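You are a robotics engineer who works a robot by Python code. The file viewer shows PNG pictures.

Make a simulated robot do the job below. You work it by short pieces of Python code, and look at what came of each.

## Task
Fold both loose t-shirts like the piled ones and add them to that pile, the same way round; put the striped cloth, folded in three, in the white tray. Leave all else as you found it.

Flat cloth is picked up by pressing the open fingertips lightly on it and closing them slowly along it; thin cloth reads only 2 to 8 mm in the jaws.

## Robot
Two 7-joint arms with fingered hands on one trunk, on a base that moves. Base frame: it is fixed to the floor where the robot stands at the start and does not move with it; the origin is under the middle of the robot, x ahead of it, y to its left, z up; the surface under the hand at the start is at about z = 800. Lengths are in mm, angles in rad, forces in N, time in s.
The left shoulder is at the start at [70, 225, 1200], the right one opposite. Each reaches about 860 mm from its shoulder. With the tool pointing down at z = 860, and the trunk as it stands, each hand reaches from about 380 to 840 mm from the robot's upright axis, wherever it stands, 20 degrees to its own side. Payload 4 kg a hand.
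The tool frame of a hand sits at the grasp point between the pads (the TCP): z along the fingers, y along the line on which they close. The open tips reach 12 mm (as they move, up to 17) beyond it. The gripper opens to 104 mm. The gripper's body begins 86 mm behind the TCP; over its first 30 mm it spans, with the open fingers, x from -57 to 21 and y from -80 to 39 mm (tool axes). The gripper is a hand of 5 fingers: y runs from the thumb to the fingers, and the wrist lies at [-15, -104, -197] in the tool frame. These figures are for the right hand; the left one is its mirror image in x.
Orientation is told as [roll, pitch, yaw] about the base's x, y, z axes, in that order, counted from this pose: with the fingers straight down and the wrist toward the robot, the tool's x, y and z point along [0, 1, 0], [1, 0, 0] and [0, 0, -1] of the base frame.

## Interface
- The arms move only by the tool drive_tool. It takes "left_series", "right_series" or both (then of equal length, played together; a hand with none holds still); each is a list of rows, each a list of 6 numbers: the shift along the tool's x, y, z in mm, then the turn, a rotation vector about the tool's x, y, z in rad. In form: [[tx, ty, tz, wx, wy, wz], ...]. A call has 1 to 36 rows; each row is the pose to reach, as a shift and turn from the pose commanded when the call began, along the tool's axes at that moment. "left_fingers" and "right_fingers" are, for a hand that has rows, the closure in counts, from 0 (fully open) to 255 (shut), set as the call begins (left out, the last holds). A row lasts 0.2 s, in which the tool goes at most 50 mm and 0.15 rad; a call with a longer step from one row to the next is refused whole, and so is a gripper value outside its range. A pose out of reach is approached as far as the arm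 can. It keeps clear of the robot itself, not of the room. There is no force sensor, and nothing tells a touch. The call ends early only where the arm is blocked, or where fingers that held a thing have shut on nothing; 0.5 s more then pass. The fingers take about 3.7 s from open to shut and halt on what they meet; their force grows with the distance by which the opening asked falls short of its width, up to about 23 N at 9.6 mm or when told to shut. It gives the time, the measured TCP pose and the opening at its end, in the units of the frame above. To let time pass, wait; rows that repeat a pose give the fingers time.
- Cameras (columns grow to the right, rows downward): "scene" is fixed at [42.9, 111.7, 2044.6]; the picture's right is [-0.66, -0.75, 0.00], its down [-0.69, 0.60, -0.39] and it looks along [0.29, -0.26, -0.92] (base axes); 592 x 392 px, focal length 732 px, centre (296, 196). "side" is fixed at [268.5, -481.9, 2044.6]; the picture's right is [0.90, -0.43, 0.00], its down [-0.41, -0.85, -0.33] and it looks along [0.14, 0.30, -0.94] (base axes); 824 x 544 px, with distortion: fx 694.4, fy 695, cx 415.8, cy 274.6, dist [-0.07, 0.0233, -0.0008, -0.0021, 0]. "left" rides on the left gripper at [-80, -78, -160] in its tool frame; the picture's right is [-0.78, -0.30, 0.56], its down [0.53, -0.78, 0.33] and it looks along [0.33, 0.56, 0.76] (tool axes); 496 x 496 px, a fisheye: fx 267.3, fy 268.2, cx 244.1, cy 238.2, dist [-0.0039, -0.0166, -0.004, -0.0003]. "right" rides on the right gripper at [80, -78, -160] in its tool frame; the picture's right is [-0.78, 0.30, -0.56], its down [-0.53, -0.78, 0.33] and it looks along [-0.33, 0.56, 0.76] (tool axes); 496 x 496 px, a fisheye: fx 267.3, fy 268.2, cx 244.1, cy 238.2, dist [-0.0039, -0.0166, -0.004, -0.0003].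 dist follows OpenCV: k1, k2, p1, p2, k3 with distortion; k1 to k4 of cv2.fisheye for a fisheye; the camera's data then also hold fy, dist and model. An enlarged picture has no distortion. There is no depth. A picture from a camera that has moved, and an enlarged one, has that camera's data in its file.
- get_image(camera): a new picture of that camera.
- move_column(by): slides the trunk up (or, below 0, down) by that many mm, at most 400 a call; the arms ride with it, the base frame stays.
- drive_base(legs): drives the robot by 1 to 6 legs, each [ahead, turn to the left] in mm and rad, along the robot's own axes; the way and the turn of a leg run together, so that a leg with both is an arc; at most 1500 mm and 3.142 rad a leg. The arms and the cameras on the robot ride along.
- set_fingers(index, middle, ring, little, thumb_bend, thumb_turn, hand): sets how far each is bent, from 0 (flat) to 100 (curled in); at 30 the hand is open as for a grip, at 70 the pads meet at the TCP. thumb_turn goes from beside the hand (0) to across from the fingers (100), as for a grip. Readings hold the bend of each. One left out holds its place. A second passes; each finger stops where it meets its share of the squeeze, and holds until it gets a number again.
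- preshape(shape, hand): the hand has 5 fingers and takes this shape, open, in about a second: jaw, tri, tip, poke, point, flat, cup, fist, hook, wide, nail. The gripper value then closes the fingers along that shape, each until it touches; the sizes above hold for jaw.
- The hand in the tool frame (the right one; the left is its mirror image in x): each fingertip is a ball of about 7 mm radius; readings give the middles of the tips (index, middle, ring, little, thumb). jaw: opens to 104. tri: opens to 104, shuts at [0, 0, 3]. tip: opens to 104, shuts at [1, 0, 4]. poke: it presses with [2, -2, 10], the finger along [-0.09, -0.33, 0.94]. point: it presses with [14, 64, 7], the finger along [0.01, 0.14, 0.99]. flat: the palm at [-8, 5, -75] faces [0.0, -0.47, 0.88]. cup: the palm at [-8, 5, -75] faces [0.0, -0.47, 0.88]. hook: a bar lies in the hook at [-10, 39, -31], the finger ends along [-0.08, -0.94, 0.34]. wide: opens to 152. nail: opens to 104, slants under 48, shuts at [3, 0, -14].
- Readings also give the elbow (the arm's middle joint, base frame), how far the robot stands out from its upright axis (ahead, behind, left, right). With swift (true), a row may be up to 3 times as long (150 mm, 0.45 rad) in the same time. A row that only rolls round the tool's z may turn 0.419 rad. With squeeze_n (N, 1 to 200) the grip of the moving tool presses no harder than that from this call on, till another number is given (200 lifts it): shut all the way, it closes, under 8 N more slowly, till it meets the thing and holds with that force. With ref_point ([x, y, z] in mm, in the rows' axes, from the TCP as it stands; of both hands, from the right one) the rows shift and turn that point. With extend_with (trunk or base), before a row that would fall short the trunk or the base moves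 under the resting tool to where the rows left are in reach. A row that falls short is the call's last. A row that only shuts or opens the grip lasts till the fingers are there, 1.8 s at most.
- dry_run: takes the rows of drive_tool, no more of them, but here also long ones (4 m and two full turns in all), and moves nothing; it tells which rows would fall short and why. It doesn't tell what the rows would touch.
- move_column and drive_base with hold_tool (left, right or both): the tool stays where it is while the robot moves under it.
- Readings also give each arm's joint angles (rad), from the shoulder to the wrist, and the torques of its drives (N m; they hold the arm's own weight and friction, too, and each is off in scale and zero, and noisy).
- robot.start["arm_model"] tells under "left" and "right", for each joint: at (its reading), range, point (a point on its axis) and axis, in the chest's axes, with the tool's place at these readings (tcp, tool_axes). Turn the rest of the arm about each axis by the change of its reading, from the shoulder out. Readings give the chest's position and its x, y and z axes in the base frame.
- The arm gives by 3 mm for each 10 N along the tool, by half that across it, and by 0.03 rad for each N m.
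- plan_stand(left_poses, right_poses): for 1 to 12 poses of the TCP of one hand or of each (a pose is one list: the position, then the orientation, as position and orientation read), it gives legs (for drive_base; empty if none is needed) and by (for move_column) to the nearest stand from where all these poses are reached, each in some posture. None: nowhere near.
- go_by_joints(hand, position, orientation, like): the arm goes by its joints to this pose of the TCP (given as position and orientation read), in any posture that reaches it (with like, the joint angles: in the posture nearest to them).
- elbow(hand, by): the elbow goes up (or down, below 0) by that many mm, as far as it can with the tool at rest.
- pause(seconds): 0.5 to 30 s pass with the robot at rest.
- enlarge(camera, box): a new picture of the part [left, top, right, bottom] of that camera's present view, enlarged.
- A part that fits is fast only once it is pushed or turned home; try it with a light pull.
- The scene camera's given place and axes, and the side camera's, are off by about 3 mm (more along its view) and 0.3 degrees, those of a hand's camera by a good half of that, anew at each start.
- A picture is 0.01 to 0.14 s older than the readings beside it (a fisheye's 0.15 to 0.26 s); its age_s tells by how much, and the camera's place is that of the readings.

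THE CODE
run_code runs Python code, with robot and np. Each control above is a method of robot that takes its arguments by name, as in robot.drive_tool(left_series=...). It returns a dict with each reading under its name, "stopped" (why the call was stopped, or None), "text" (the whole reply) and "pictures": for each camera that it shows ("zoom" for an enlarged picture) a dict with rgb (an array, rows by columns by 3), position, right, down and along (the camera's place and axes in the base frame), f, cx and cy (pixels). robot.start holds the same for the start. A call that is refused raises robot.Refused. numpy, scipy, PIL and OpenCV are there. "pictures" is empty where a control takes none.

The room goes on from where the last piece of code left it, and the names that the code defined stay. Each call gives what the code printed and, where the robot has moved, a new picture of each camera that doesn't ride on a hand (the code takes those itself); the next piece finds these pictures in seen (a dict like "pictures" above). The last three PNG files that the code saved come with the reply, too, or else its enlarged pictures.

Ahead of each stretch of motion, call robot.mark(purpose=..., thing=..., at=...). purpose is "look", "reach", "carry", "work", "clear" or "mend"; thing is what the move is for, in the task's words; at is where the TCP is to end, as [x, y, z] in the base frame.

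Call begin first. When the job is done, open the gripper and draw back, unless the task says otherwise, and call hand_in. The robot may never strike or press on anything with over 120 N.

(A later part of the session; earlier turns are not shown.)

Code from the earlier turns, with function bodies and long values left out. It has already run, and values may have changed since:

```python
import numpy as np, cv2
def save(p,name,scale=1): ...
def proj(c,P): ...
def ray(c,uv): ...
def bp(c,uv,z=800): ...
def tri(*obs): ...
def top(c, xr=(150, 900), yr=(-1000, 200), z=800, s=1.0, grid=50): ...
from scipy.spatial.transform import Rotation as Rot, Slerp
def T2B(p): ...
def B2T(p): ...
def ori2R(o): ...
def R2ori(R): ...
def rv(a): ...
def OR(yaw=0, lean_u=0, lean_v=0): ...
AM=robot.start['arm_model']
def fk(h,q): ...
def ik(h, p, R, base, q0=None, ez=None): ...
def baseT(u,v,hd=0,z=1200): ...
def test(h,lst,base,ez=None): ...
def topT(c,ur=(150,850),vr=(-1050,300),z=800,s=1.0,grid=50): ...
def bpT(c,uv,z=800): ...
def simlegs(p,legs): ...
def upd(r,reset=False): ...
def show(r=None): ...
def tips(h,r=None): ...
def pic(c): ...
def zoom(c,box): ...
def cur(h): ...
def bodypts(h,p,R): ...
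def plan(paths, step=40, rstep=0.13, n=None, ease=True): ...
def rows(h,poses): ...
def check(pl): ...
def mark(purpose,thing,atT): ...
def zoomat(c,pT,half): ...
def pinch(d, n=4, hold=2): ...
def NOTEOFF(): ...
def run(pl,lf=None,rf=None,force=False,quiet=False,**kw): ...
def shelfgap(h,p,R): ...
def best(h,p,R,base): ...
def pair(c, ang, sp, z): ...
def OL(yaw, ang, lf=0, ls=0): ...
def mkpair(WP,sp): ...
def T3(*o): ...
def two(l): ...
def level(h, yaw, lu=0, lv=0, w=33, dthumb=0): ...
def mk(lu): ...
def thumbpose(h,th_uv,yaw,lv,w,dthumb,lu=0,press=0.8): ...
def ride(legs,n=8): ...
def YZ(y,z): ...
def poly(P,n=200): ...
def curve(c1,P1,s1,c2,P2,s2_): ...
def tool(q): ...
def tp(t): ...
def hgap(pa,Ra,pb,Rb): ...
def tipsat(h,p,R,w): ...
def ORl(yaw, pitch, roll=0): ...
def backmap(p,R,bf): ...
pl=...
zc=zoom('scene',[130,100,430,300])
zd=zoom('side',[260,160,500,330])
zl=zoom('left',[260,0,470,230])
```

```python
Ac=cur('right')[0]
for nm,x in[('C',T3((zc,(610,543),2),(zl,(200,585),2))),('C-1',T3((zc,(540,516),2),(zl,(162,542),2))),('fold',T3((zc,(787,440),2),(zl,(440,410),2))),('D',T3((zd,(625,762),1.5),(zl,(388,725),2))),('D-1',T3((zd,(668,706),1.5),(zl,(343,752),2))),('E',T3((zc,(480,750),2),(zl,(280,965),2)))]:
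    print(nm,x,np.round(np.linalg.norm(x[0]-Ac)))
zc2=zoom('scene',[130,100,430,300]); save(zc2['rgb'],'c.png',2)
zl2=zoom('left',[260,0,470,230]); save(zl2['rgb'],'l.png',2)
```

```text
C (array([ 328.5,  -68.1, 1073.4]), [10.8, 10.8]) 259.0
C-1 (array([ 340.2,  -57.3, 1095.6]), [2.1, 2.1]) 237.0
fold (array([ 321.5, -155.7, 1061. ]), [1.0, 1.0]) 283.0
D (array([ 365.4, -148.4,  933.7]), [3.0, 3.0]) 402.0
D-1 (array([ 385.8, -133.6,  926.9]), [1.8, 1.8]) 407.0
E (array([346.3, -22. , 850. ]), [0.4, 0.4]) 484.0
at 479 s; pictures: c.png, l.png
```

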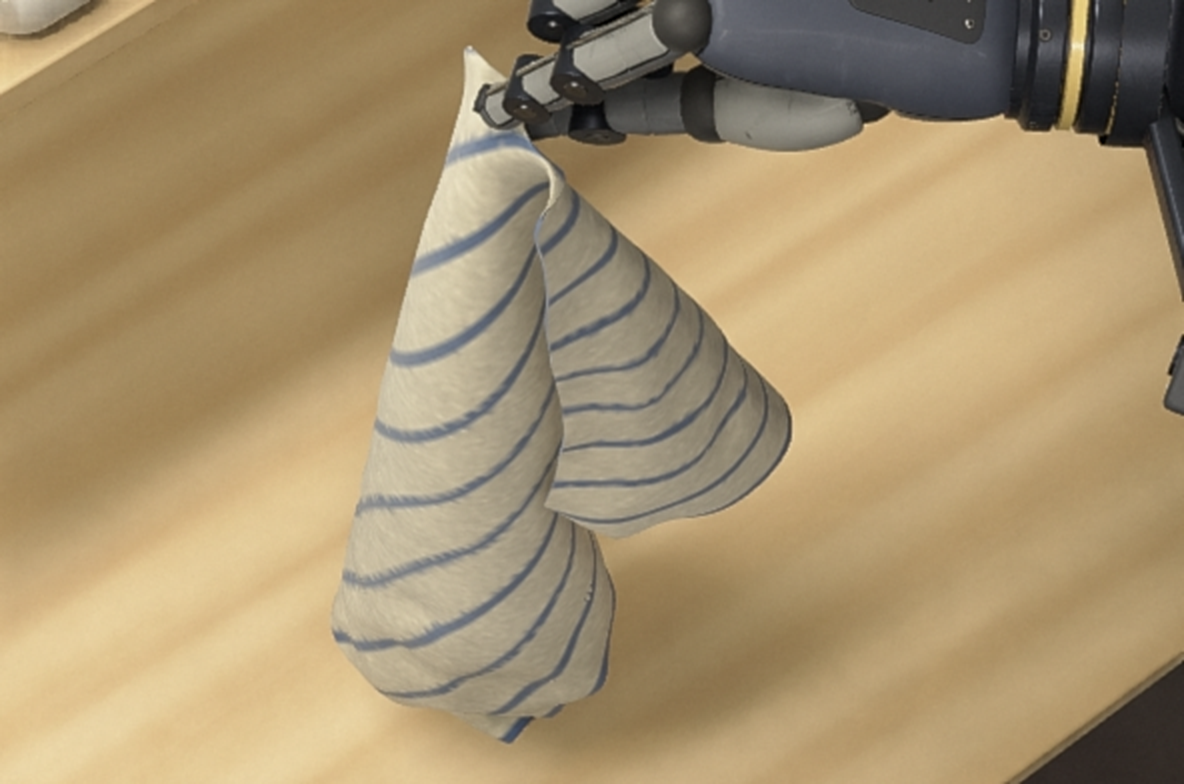

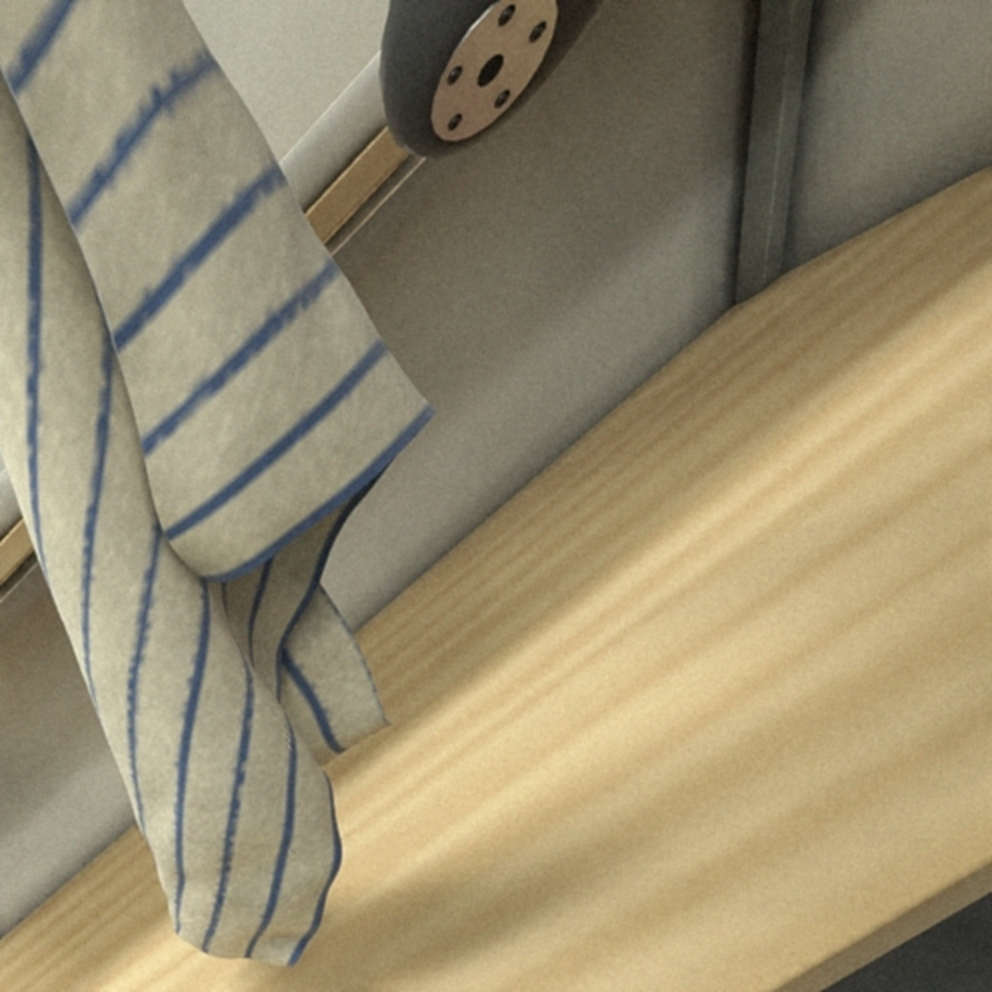

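```python
print(np.round(AM['left']['range'],2).tolist()); print(np.round(AM['right']['range'],2).tolist())
def shake(az,pitch,roll=0):
    # left hand upright like a handshake: z along azimuth az, dipped by pitch; y to its left, tipped up by roll
    a,p,r_=np.radians([az,pitch,roll]); z=np.array([np.cos(a)*np.cos(p),np.sin(a)*np.cos(p),-np.sin(p)]); y=np.array([-np.sin(a),np.cos(a),0]); up=np.cross(z,y)
    return YZ(y*np.cos(r_)+up*np.sin(r_),z)
bT=(-92,-290,0,1200)
for psi,lean,A_ in[(0,45,(400,-170,1280)),(-15,40,(400,-190,1280)),(-25,40,(400,-220,1280))]:
    print('--',psi,lean); best('right',np.array(A_,float),ORl(psi,lean),bT)
    dl=np.radians(psi-50); D=np.array(A_)+rv([0,0,dl])@np.array([12,-58,-382])
    for daz,pit,ro in[(0,15,0),(-15,20,15),(-20,20,25)]:
        best('left',np.round(D),shake(35+psi-50+daz,pit,ro),bT)
```

```text
[[-1.15, 2.97], [-0.4, 2.57], [-2.57, 2.57], [0.03, 2.51], [-2.86, 2.86], [-2.01, 2.01], [-3.0, 3.0]]
[[-1.15, 2.97], [-0.4, 2.57], [-2.57, 2.57], [0.03, 2.51], [-2.86, 2.86], [-2.01, 2.01], [-3.0, 3.0]]
-- 0 45
right [ 400. -170. 1280.] err 0 margin 0.02 [ 2.1   0.   -1.48  1.93  0.72 -1.99  1.75] el [ 302. -472. 1368.] wr [ 187. -185. 1346.]
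left [ 363. -216.  898.] err 0 margin 0.48 [-0.01  0.23 -1.06  2.03  1.92  1.48 -0.44] el [-14.  -8. 875.] wr [ 148. -267.  934.]
left [ 363. -216.  898.] err 0 margin 0.38 [ 0.22  0.54 -1.28  2.14 -1.06 -1.38  2.6 ] el [ 39.  93. 916.] wr [ 142. -200.  926.]
left [ 363. -216.  898.] err 0 margin 0.39 [ 0.24  0.64 -1.3   2.13  2.    1.22 -0.55] el [ 39. 121. 934.] wr [ 144. -171.  911.]
-- -15 40
right [ 400. -190. 1280.] err 0 margin 0.02 [ 2.33 -0.08 -1.64  1.77  1.1  -1.99  1.95] el [ 255. -450. 1424.] wr [ 196. -151. 1364.]
left [ 353. -225.  898.] err 0 margin 0.36 [ 0.13  0.47 -1.22  2.15  2.1   1.39 -0.38] el [ 18.  69. 900.] wr [ 132. -218.  934.]
left [ 353. -225.  898.] err 0 margin 0.32 [ 0.26  0.71 -1.3   2.19 -1.   -1.1   2.67] el [ 39. 139. 948.] wr [ 143. -152.  926.]
left [ 353. -225.  898.] err 0 margin 0.36 [-0.46  0.1  -0.31  2.15  0.34 -0.16  0.63] el [-148.  -51.  897.] wr [ 153. -125.  911.]
-- -25 40
right [ 400. -220. 1280.] err 0 margin 0.02 [ 2.45 -0.1  -1.76  1.74  1.3  -1.99  2.05] el [ 225. -444. 1450.] wr [ 206. -146. 1364.]
left [ 347. -247.  898.] err 0 margin 0.34 [ 0.23  0.55 -1.32  2.18  2.18  1.3  -0.34] el [ 41.  95. 917.] wr [ 131. -202.  934.]
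left [ 347. -247.  898.] err 0 margin 0.33 [-0.47  0.04 -0.33  2.19  0.29 -0.31  0.75] el [-149.  -72.  897.] wr [ 153. -139.  926.]
left [ 347. -247.  898.] err 0 margin 0.39 [-0.31  0.36 -0.48  2.13 -0.1  -0.15  1.28] el [-105.   34.  898.] wr [ 168. -113.  911.]
at 479 s; pictures: none, as the robot has not moved
```

```python
mark('reach','striped cloth',(365,-215,950))
ride([[-55,-0.498]])
r=robot.drive_base(legs=[[-55,-0.498]]); upd(r,True); show()
for psi,lean,A_ in[(-5,70,(425,-180,1325)),(0,75,(425,-180,1325)),(-10,75,(425,-180,1325))]:
    pl=plan({'right':[(A_,ORl(psi,lean))],'left':[((285,-95,990),shake(-30,25,20))]},step=25); check(pl)
```

```text
base -92 -290 -0.0 gaps {'left': 166, 'right': 256} {'left': array([ 351.,  -50., 1000.]), 'right': array([ 357., -310., 1330.])}
t 481.3 stopped None base [ -91. -298.] -0.001 chest z 1200.1
left [ 352.5  -53.5 1001. ] dev [0. 0. 0.] w 25.5 el [ -11.  262. 1200.] q [ 1.12  1.6  -1.37  2.34  1.2  -0.32  0.22]
right [ 357.3 -313.8 1330.5] dev [0. 0. 0.] w 0.0 el [ 299. -589. 1161.] q [ 1.4   0.25 -0.64  2.4   0.4  -1.86  0.85]
right 14 rows; shelf gap 238
left 14 rows; shelf gap 166
hand gap 141
left hand would fall short: row 6, 7, 8, 9, 10, 11, 12, 13, 14 (row 6: joint 4 at its end (1 is at the shoulder); short by 6.0 mm and 0.105 rad; the last pose is in reach with the trunk moved by 50.0 mm; with extend_with the robot looks for a place from which the rows are in reach)
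right 14 rows; shelf gap 239
left 14 rows; shelf gap 166
hand gap 132
left hand would fall short: row 6, 7, 8, 9, 10, 11, 12, 13, 14 (row 6: joint 4 at its end (1 is at the shoulder); short by 6.0 mm and 0.105 rad; the last pose is in reach with the trunk moved by 50.0 mm; with extend_with the robot looks for a place from which the rows are in reach)
right 14 rows; shelf gap 240
left 14 rows; shelf gap 166
hand gap 122
left hand would fall short: row 6, 7, 8, 9, 10, 11, 12, 13, 14 (row 6: joint 4 at its end (1 is at the shoulder); short by 6.0 mm and 0.105 rad; the last pose is in reach with the trunk moved by 50.0 mm; with extend_with the robot looks for a place from which the rows are in reach)
at 482 s; pictures: scene, side
```

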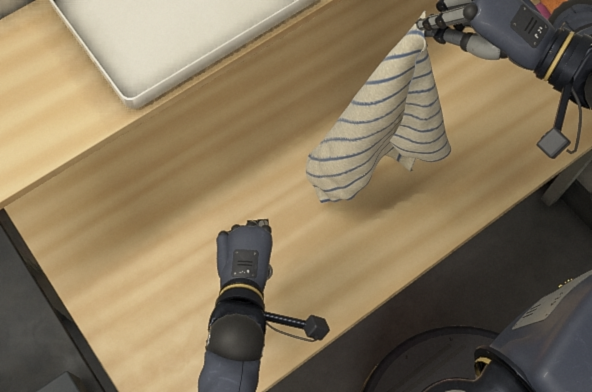

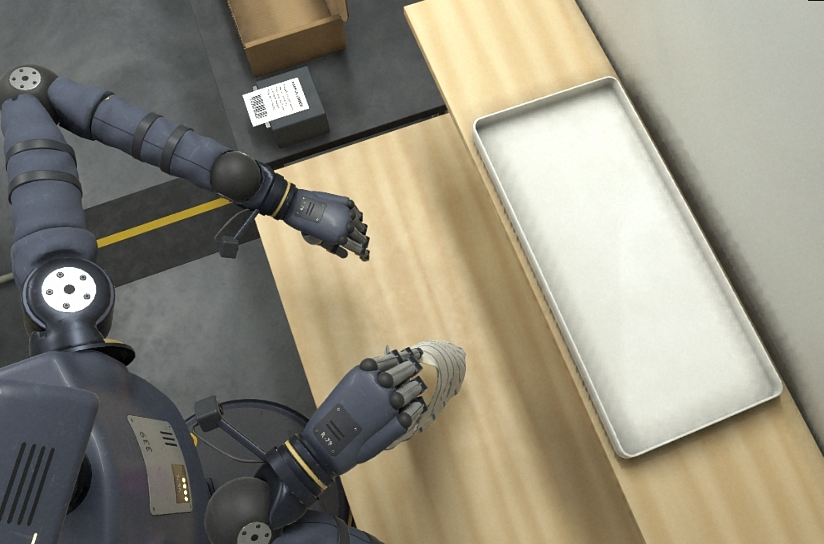

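```python
pl=plan({'right':[((410,-245,1322),ORl(8,62)),((455,-185,1280),ORl(-5,70))],'left':[((340,-85,950),Slerp([0,1],Rot.from_matrix([cur('left')[1],shake(-28,22,18)]))(0.5).as_matrix()),((325,-160,915),shake(-28,22,18))]},step=14)
if check(pl):
    run(pl,lf=150); r=robot.pause(seconds=1.5); upd(r)
    save(pic('left')['rgb'],'l.png',2)
    zc=zoomat('scene',(430,-200,1000),95); save(zc['rgb'],'c.png',2)
```

```text
right 14 rows; shelf gap 184
left 14 rows; shelf gap 166
hand gap 163
every row is in reach
t 488.0 stopped None base [ -91. -298.] -0.001 chest z 1200.6
left [ 324.7 -160.4  915. ] dev [-0.3 -0.4  0. ] w 41.3 el [112. 156. 998.] q [ 0.6   0.81 -1.72  2.31 -0.93 -1.74  2.8 ]
right [ 455.4 -184.7 1280.4] dev [0.4 0.3 0.4] w 0.0 el [ 307. -479. 1204.] q [ 1.57 -0.06 -1.42  1.81 -0.34 -1.9   1.31]
at 490 s; pictures: scene, side, l.png, c.png
```

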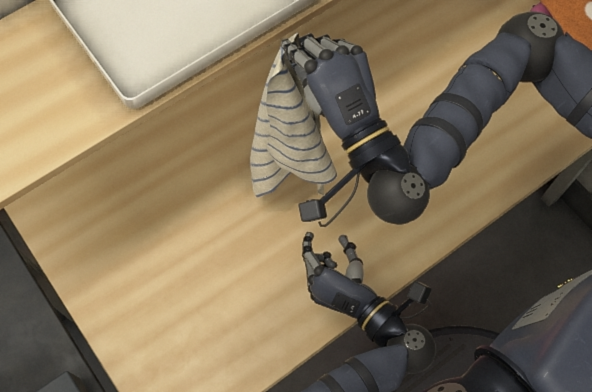

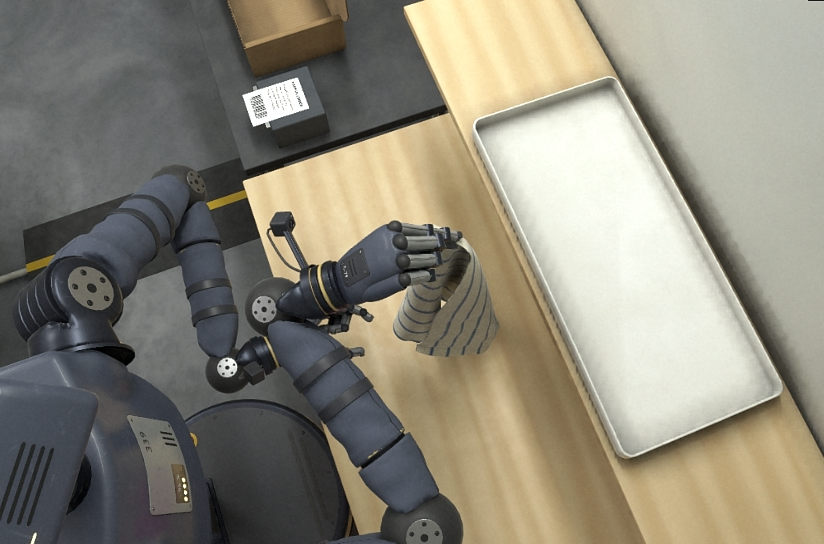

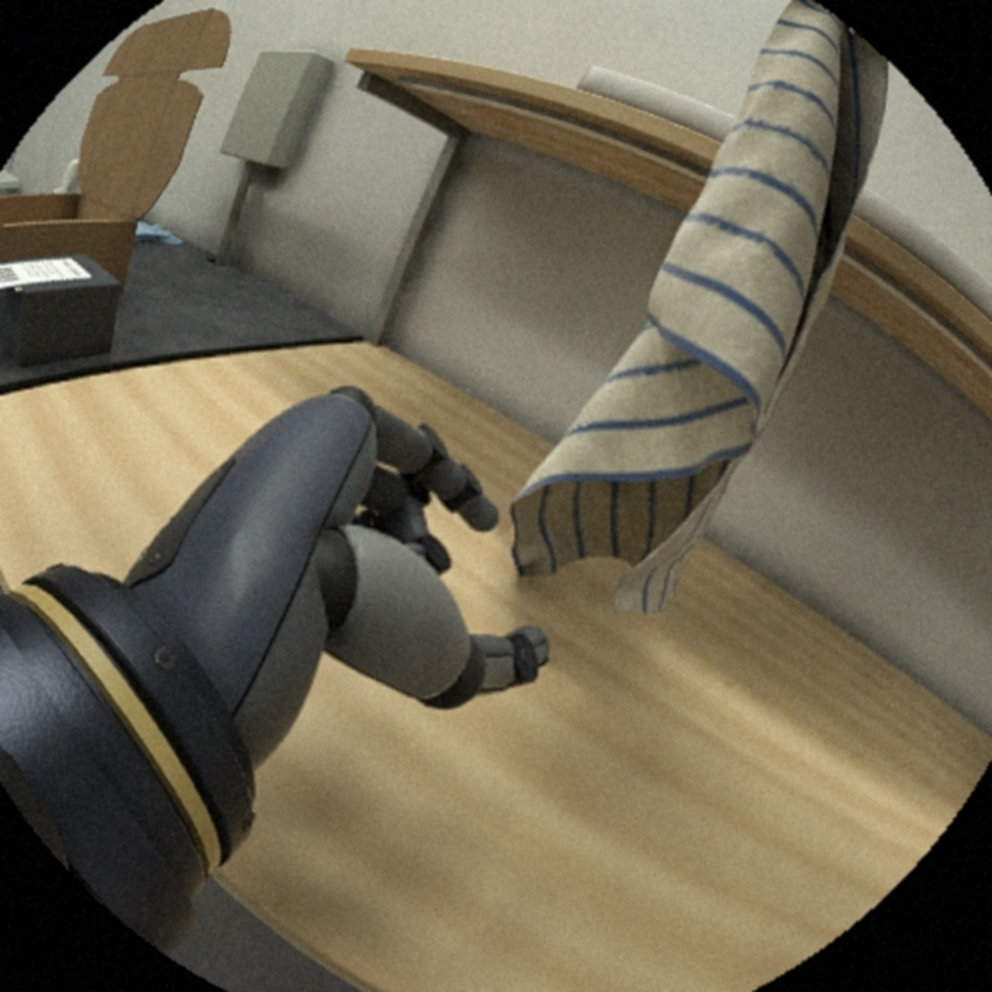

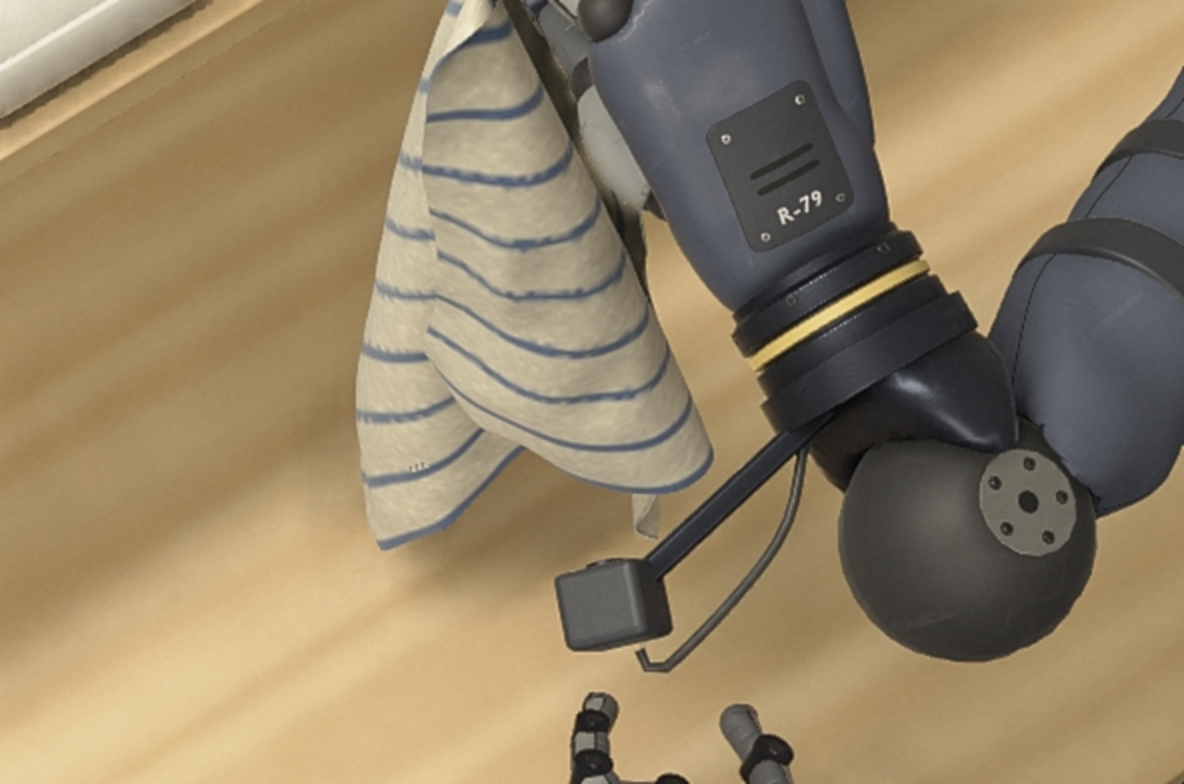

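```python
zl=zoom('left',[280,225,380,325]); save(zl['rgb'],'l.png',2)
zd=zoom('side',[380,290,510,376]); save(zd['rgb'],'d.png',1.4)
zc=zoom('scene',[270,160,370,226]); save(zc['rgb'],'c.png',2)
```

```text
at 490 s; pictures: l.png, d.png, c.png
```

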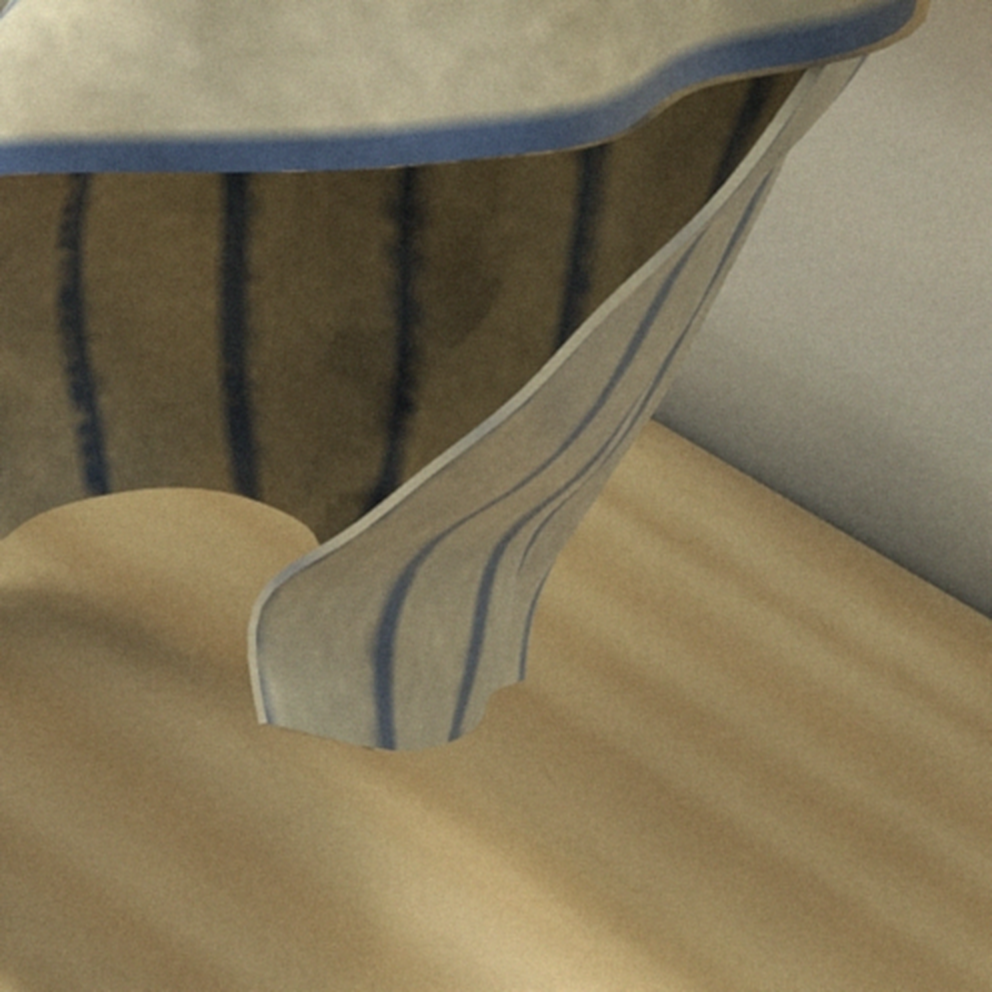

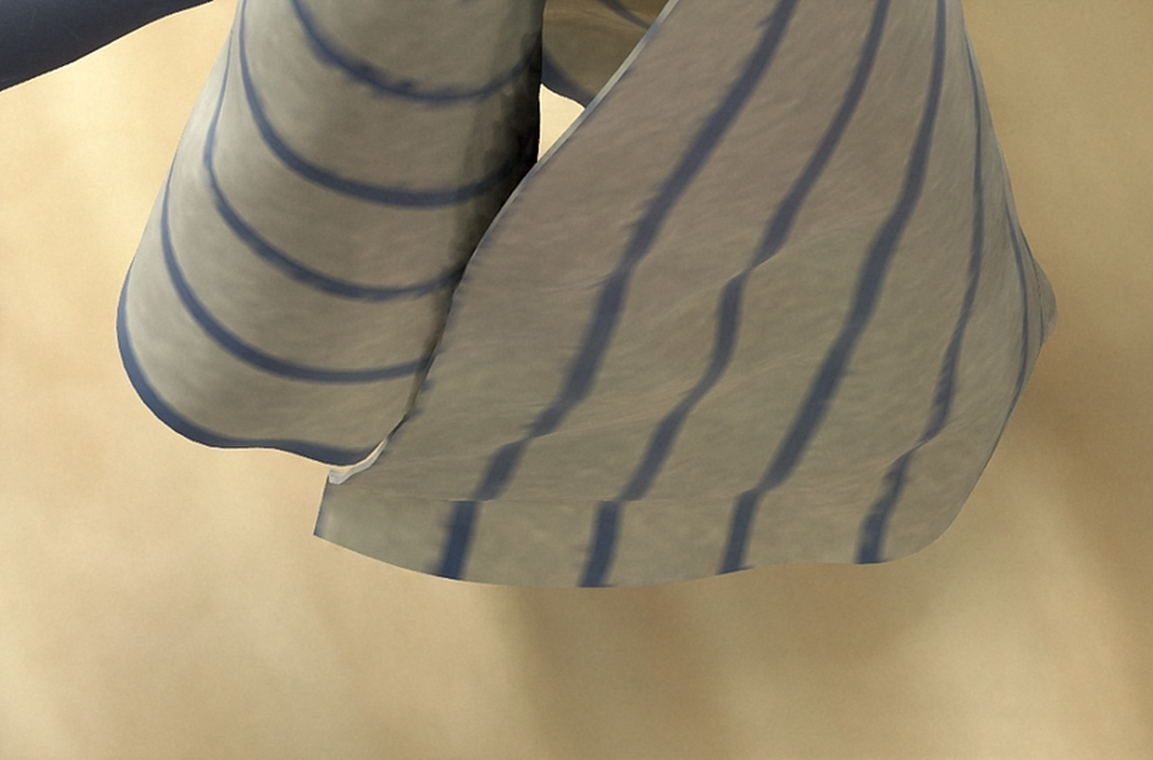

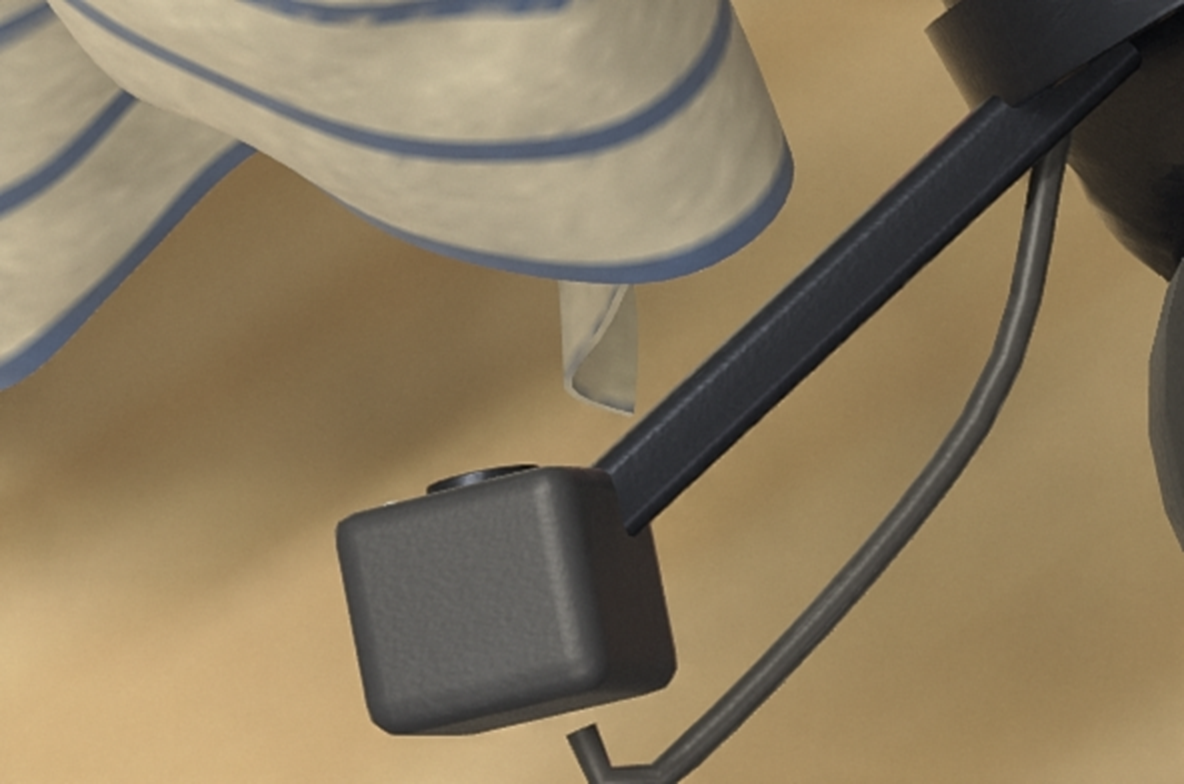

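```python
D=T3((zl,(260,722),2),(zd,(315,535),1.4)); print('D',D,T3((zl,(260,722),2),(zc,(634,411),2)))
print('kink',T3((zl,(256,605),2),(zd,(332,474),1.4)),T3((zl,(256,605),2),(zc,(568,385),2)))
print('s1',T3((zl,(388,749),2),(zd,(450,578),1.4)),'s2',T3((zl,(455,740),2),(zd,(593,587),1.4)))
for x in curve(zl,[(320,545),(400,490),(520,395),(620,295)],2,zd,[(345,478),(385,445),(415,400),(450,310),(490,225),(560,135),(670,0)],1.4): print('P1',x)
for x in curve(zl,[(382,680),(400,585),(450,530)],2,zd,[(450,578),(465,503),(490,480),(505,455),(560,410),(600,330),(620,270)],1.4): print('stripe1',x)
print(np.round(tips('left')))
```

```text
D (array([ 400.9, -210.3,  885.5]), [0.2, 0.2]) (array([ 404.2, -213.4,  884.4]), [2.7, 2.7])
kink (array([ 407.4, -202.7,  894.8]), [0.6, 0.6]) (array([ 410.1, -205.7,  894. ]), [2.4, 2.4])
s1 (array([ 422.8, -226.5,  879.7]), [0.4, 0.4]) s2 (array([ 448.9, -236.6,  871.9]), [0.5, 0.5])
P1 (array([ 410.1, -205.5,  904.5]), 0.1)
P1 (array([ 407.6, -208.9,  917.1]), 0.2)
P1 (array([ 405.9, -213.1,  935. ]), 0.5)
P1 (array([ 404.7, -215.9,  950.6]), 0.2)
stripe1 (array([ 425.7, -221.9,  885.7]), 0.0)
stripe1 (array([ 428.9, -217.4,  896.6]), 0.1)
stripe1 (array([ 429.3, -218.5,  906.4]), 0.0)
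[[ 343. -140.  922.]
 [ 282. -140.  924.]
 [ 271. -130.  913.]
 [ 263. -123.  904.]
 [ 311. -184.  906.]]
at 490 s; pictures: none, as the robot has not moved
```

```python
pD=np.array([418.5,-212.5,900.5]); RD=shake(-30,18,18)
pl=plan({'left':[(pD+[-40,23,6],RD),(pD,RD)]},step=18)
if check(pl):
    mark('reach','striped cloth',pD)
    run(pl,lf=165); print(np.round(tips('left')))
    save(zoomat('left',pD,50)['rgb'],'l0.png',1.5)
    pinch({'left':(0,0,0)},n=5,hold=2)
    save(zoomat('left',pD,50)['rgb'],'l.png',1.5)
    save(zoomat('side',pD,45)['rgb'],'d.png',1.2)
```

```text
left 8 rows; shelf gap 243
every row is in reach
t 491.8 stopped None base [ -91. -298.] -0.001 chest z 1200.3
left [ 418.6 -212.6  900.1] dev [ 0.1 -0.1 -0.4] w 38.7 el [137. 108. 969.] q [ 0.6   0.62 -1.5   2.01 -0.87 -1.49  2.82]
right [ 455.3 -184.5 1280.1] dev [0.3 0.5 0.1] w 0.0 el [ 307. -479. 1204.] q [ 1.57 -0.06 -1.42  1.81 -0.33 -1.89  1.31]
[[ 438. -195.  907.]
 [ 377. -191.  906.]
 [ 368. -181.  892.]
 [ 361. -174.  883.]
 [ 407. -234.  892.]]
t 496.1 stopped None base [ -91. -298.] -0.001 chest z 1200.3
left [ 418.3 -212.3  900.2] dev [-0.2  0.2 -0.3] w 0.0 el [137. 108. 969.] q [ 0.6   0.62 -1.5   2.01 -0.87 -1.49  2.82]
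right [ 455.2 -184.6 1280.2] dev [0.2 0.4 0.2] w 0.0 el [ 307. -479. 1204.] q [ 1.57 -0.06 -1.42  1.81 -0.33 -1.89  1.31]
at 496 s; pictures: scene, side, l0.png, l.png, d.png
```

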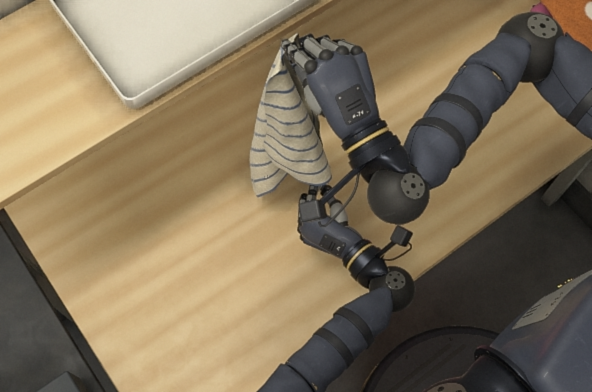

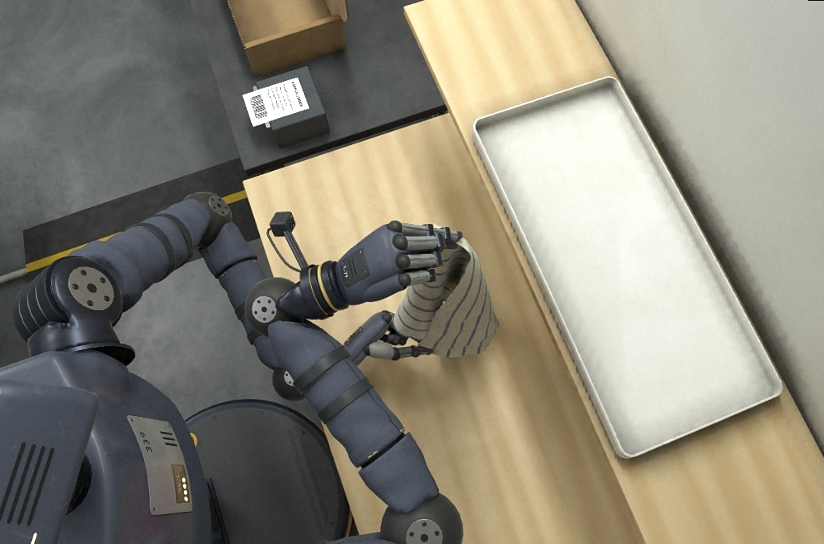

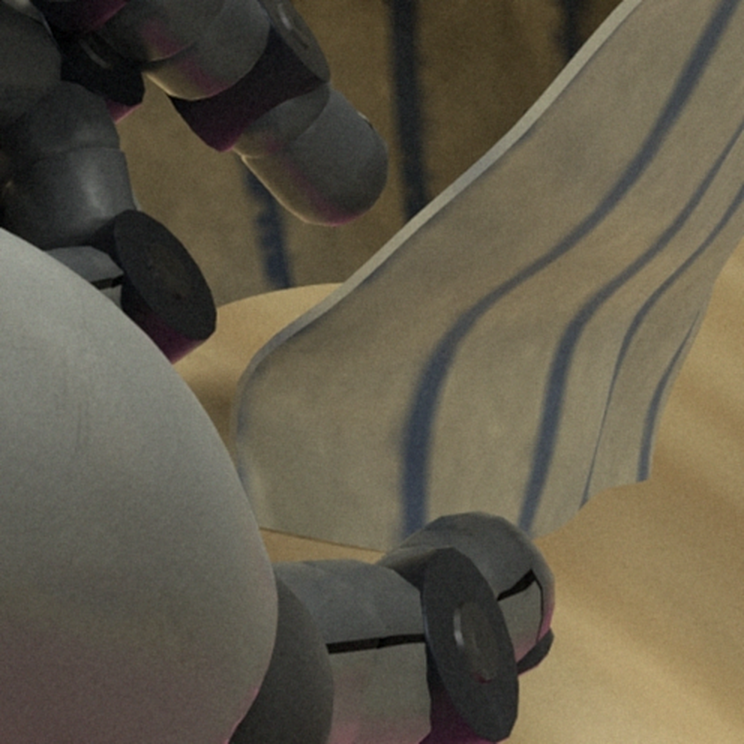

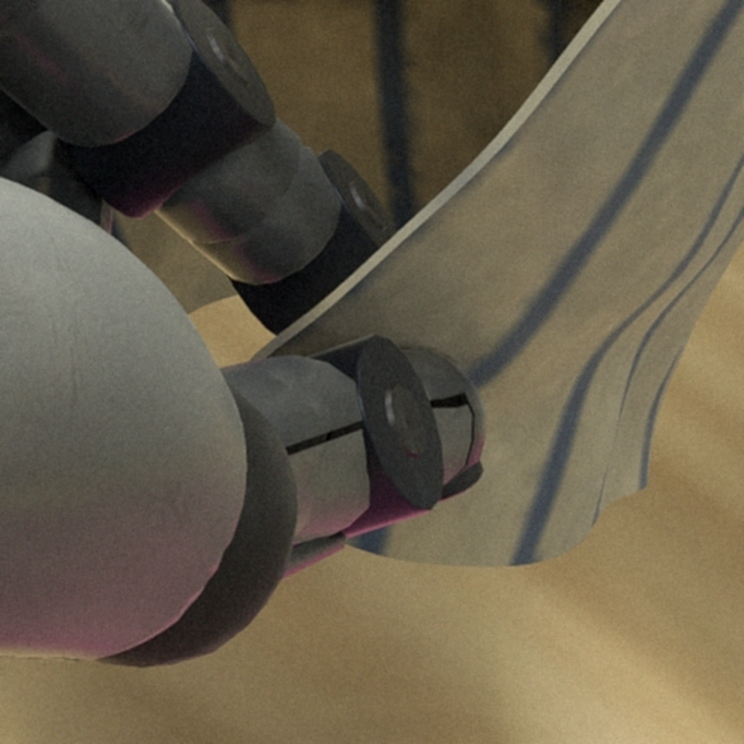

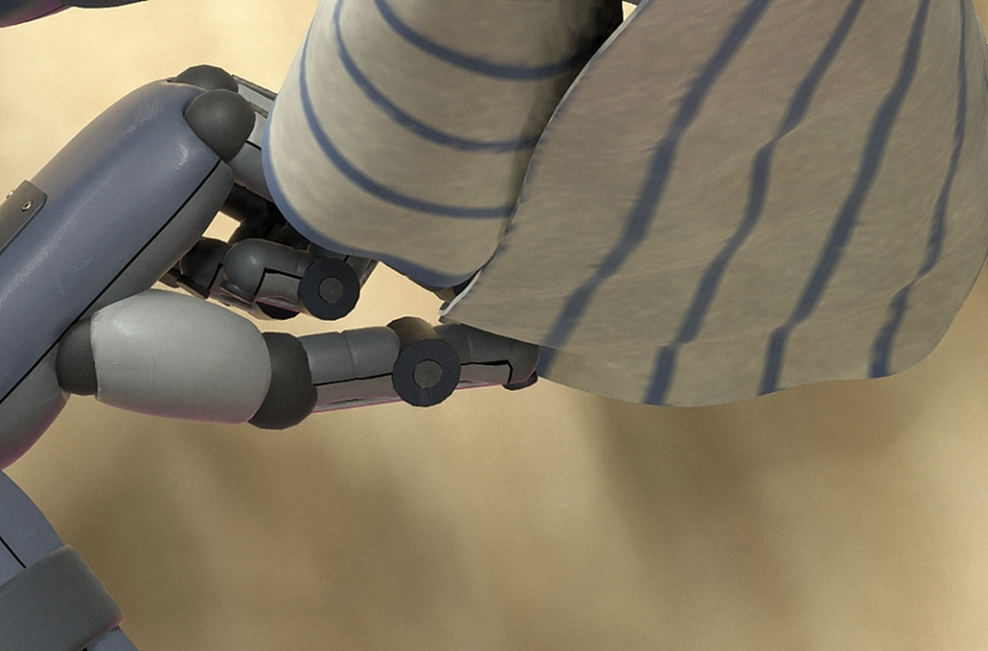

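```python
mark('work','striped cloth',(470,-438,1140))
r=robot.move_column(by=150); upd(r,True); show()
def mid(Ra,Rb,t): return Slerp([0,1],Rot.from_matrix([Ra,Rb]))(t).as_matrix()
RL0=cur('left')[1]; RR0=cur('right')[1]; RL1=ORl(-18,42); RR1=ORl(40,35)
pL0=cur('left')[0]; pR0=cur('right')[0]
P={'left':[],'right':[]}
for t,ang,c in[(0.25,20,(442,-215,1225)),(0.5,45,(450,-232,1200)),(0.75,70,(460,-245,1168)),(1,90,(468,-250,1140))]:
    a=np.radians(ang); half=186 if t<1 else 188
    dvec=np.array([18*(1-t),-np.sin(a)*half,np.cos(a)*half])
    P['left'].append((np.array(c)-dvec,mid(RL0,RL1,t))); P['right'].append((np.array(c)+dvec,mid(RR0,RR1,t)))
pl=plan(P,step=26); ok=check(pl)
print([round(np.linalg.norm(a[0]-b[0])) for a,b in zip(pl['left'],pl['right'])])
```

```text
t 498.6 stopped None base [ -91. -298.] -0.001 chest z 1349.5
left [ 418.1 -212.4 1049.9] dev [0. 0. 0.] w 0.0 el [ 138.  108. 1120.] q [ 0.6   0.62 -1.51  2.01 -0.86 -1.5   2.82]
right [ 455.4 -184.3 1429.1] dev [0. 0. 0.] w 0.0 el [ 307. -479. 1354.] q [ 1.57 -0.06 -1.42  1.81 -0.33 -1.9   1.31]
left 18 rows; shelf gap 66
right 18 rows; shelf gap 57
hand gap 180
every row is in reach
[379, 374, 372, 372, 374, 374, 373, 373, 372, 372, 372, 373, 373, 372, 372, 374, 375, 376]
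at 499 s; pictures: scene, side
```

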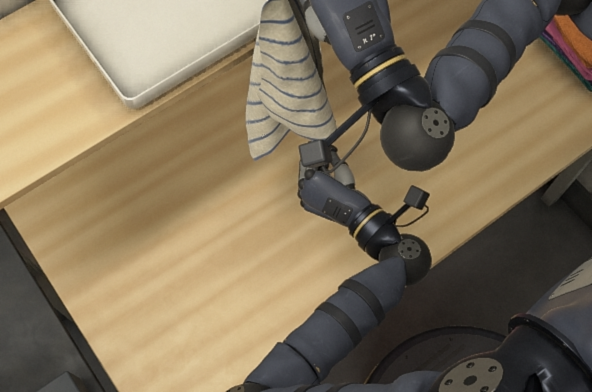

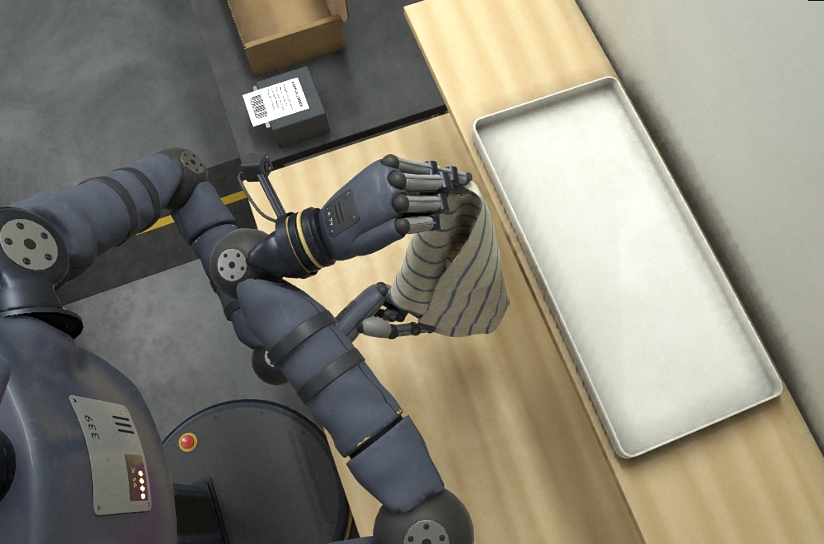

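```python
P={'left':[((305,-208,1003),mid(RL0,RL1,0.15)),((305,-120,1008),mid(RL0,RL1,0.45)),((358,-66,1064),mid(RL0,RL1,0.8)),((468,-62,1140),RL1)],
   'right':[((484,-195,1328),mid(RR0,RR1,0.15)),((495,-292,1276),mid(RR0,RR1,0.45)),((482,-386,1205),mid(RR0,RR1,0.8)),((468,-438,1140),RR1)]}
pl=plan(P,step=24); ok=check(pl)
ds=[round(np.linalg.norm(a[0]-b[0])) for a,b in zip(pl['left'],pl['right'])]; print(ds)
if ok and max(ds)<=382:
    run(pl); r=robot.pause(seconds=1.5); upd(r)
    save(pic('left')['rgb'],'l.png',2); save(pic('right')['rgb'],'r.png',2)
```

```text
left 22 rows; shelf gap 66
right 22 rows; shelf gap 57
hand gap 175
every row is in reach
[380, 379, 380, 380, 377, 368, 359, 356, 360, 368, 373, 374, 373, 373, 372, 370, 368, 368, 369, 372, 375, 376]
t 504.2 stopped None base [ -91. -298.] -0.001 chest z 1350.2
left [ 468.   -61.9 1141.2] dev [0.  0.1 1.2] w 0.0 el [  81.  244. 1309.] q [ 1.2   1.29 -1.63  2.17 -0.39 -0.6   1.78]
right [ 467.  -437.8 1140.6] dev [-1.   0.2  0.6] w 0.0 el [ 134. -809. 1323.] q [ 1.42  1.13 -1.75  2.05  0.1  -0.25  1.34]
at 506 s; pictures: scene, side, l.png, r.png
```

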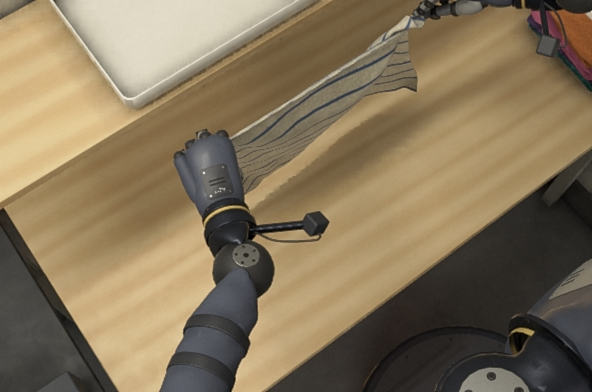

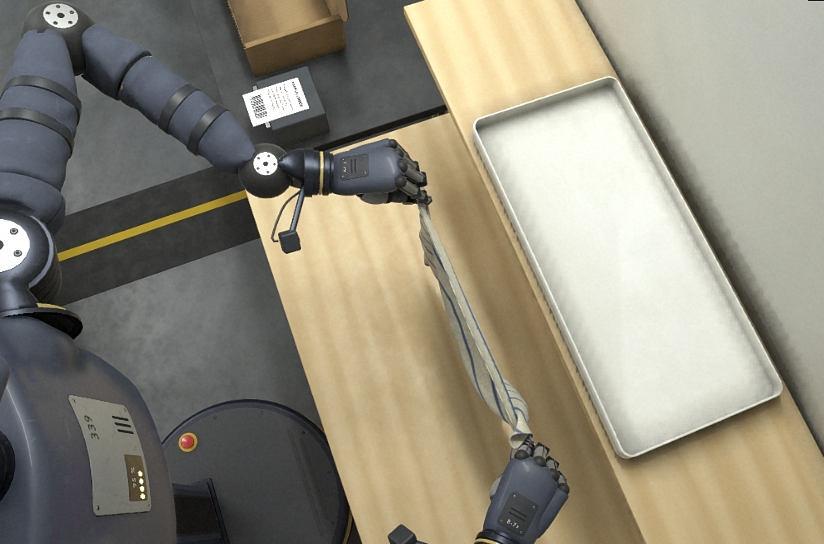

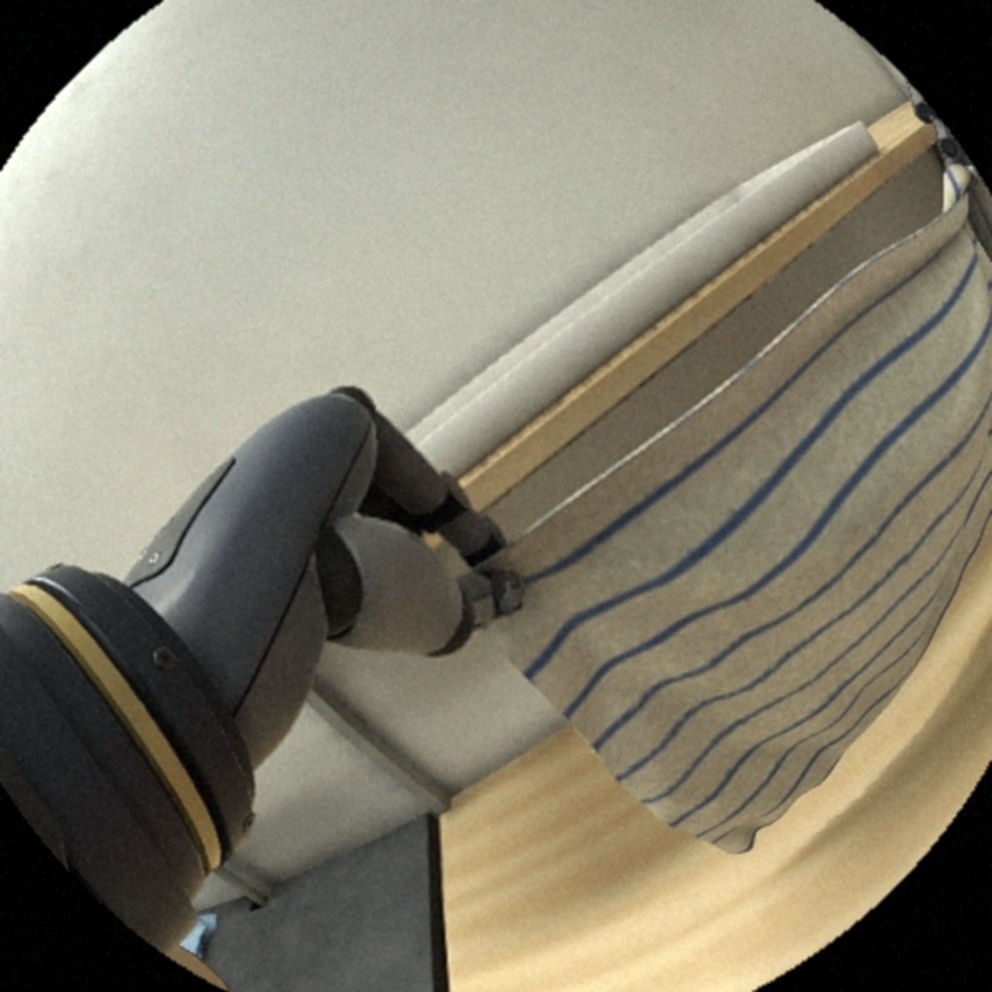

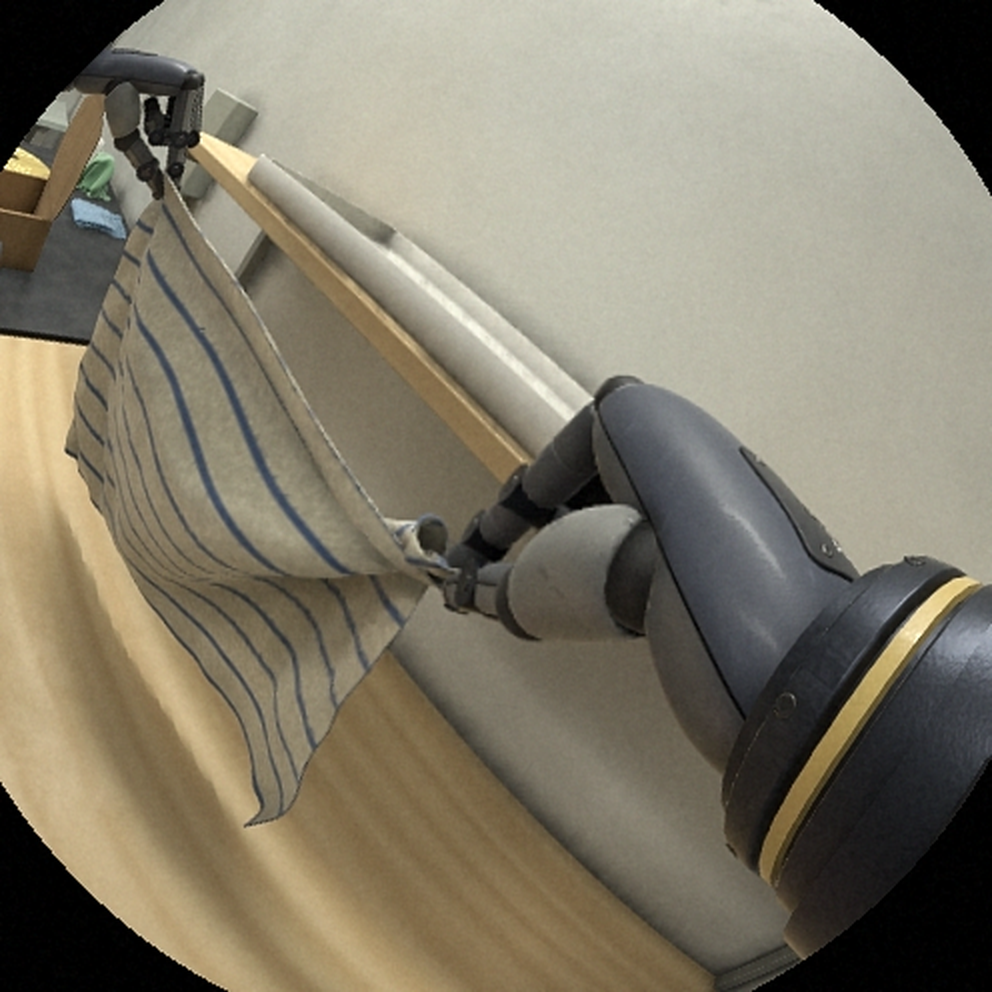

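```python
zr=zoom('right',[160,225,260,325]); save(zr['rgb'],'r.png',2)
zd=zoomat('side',(472,-405,1130),34); save(zd['rgb'],'d.png',1.4)
zc=zoom('scene',[350,0,450,66]); save(zc['rgb'],'c.png',2)
print(np.round(tips('right')))
```

```text
[[ 471. -431. 1140.]
 [ 447. -467. 1188.]
 [ 452. -483. 1192.]
 [ 457. -495. 1196.]
 [ 466. -441. 1133.]]
at 509 s; pictures: r.png, d.png, c.png
```

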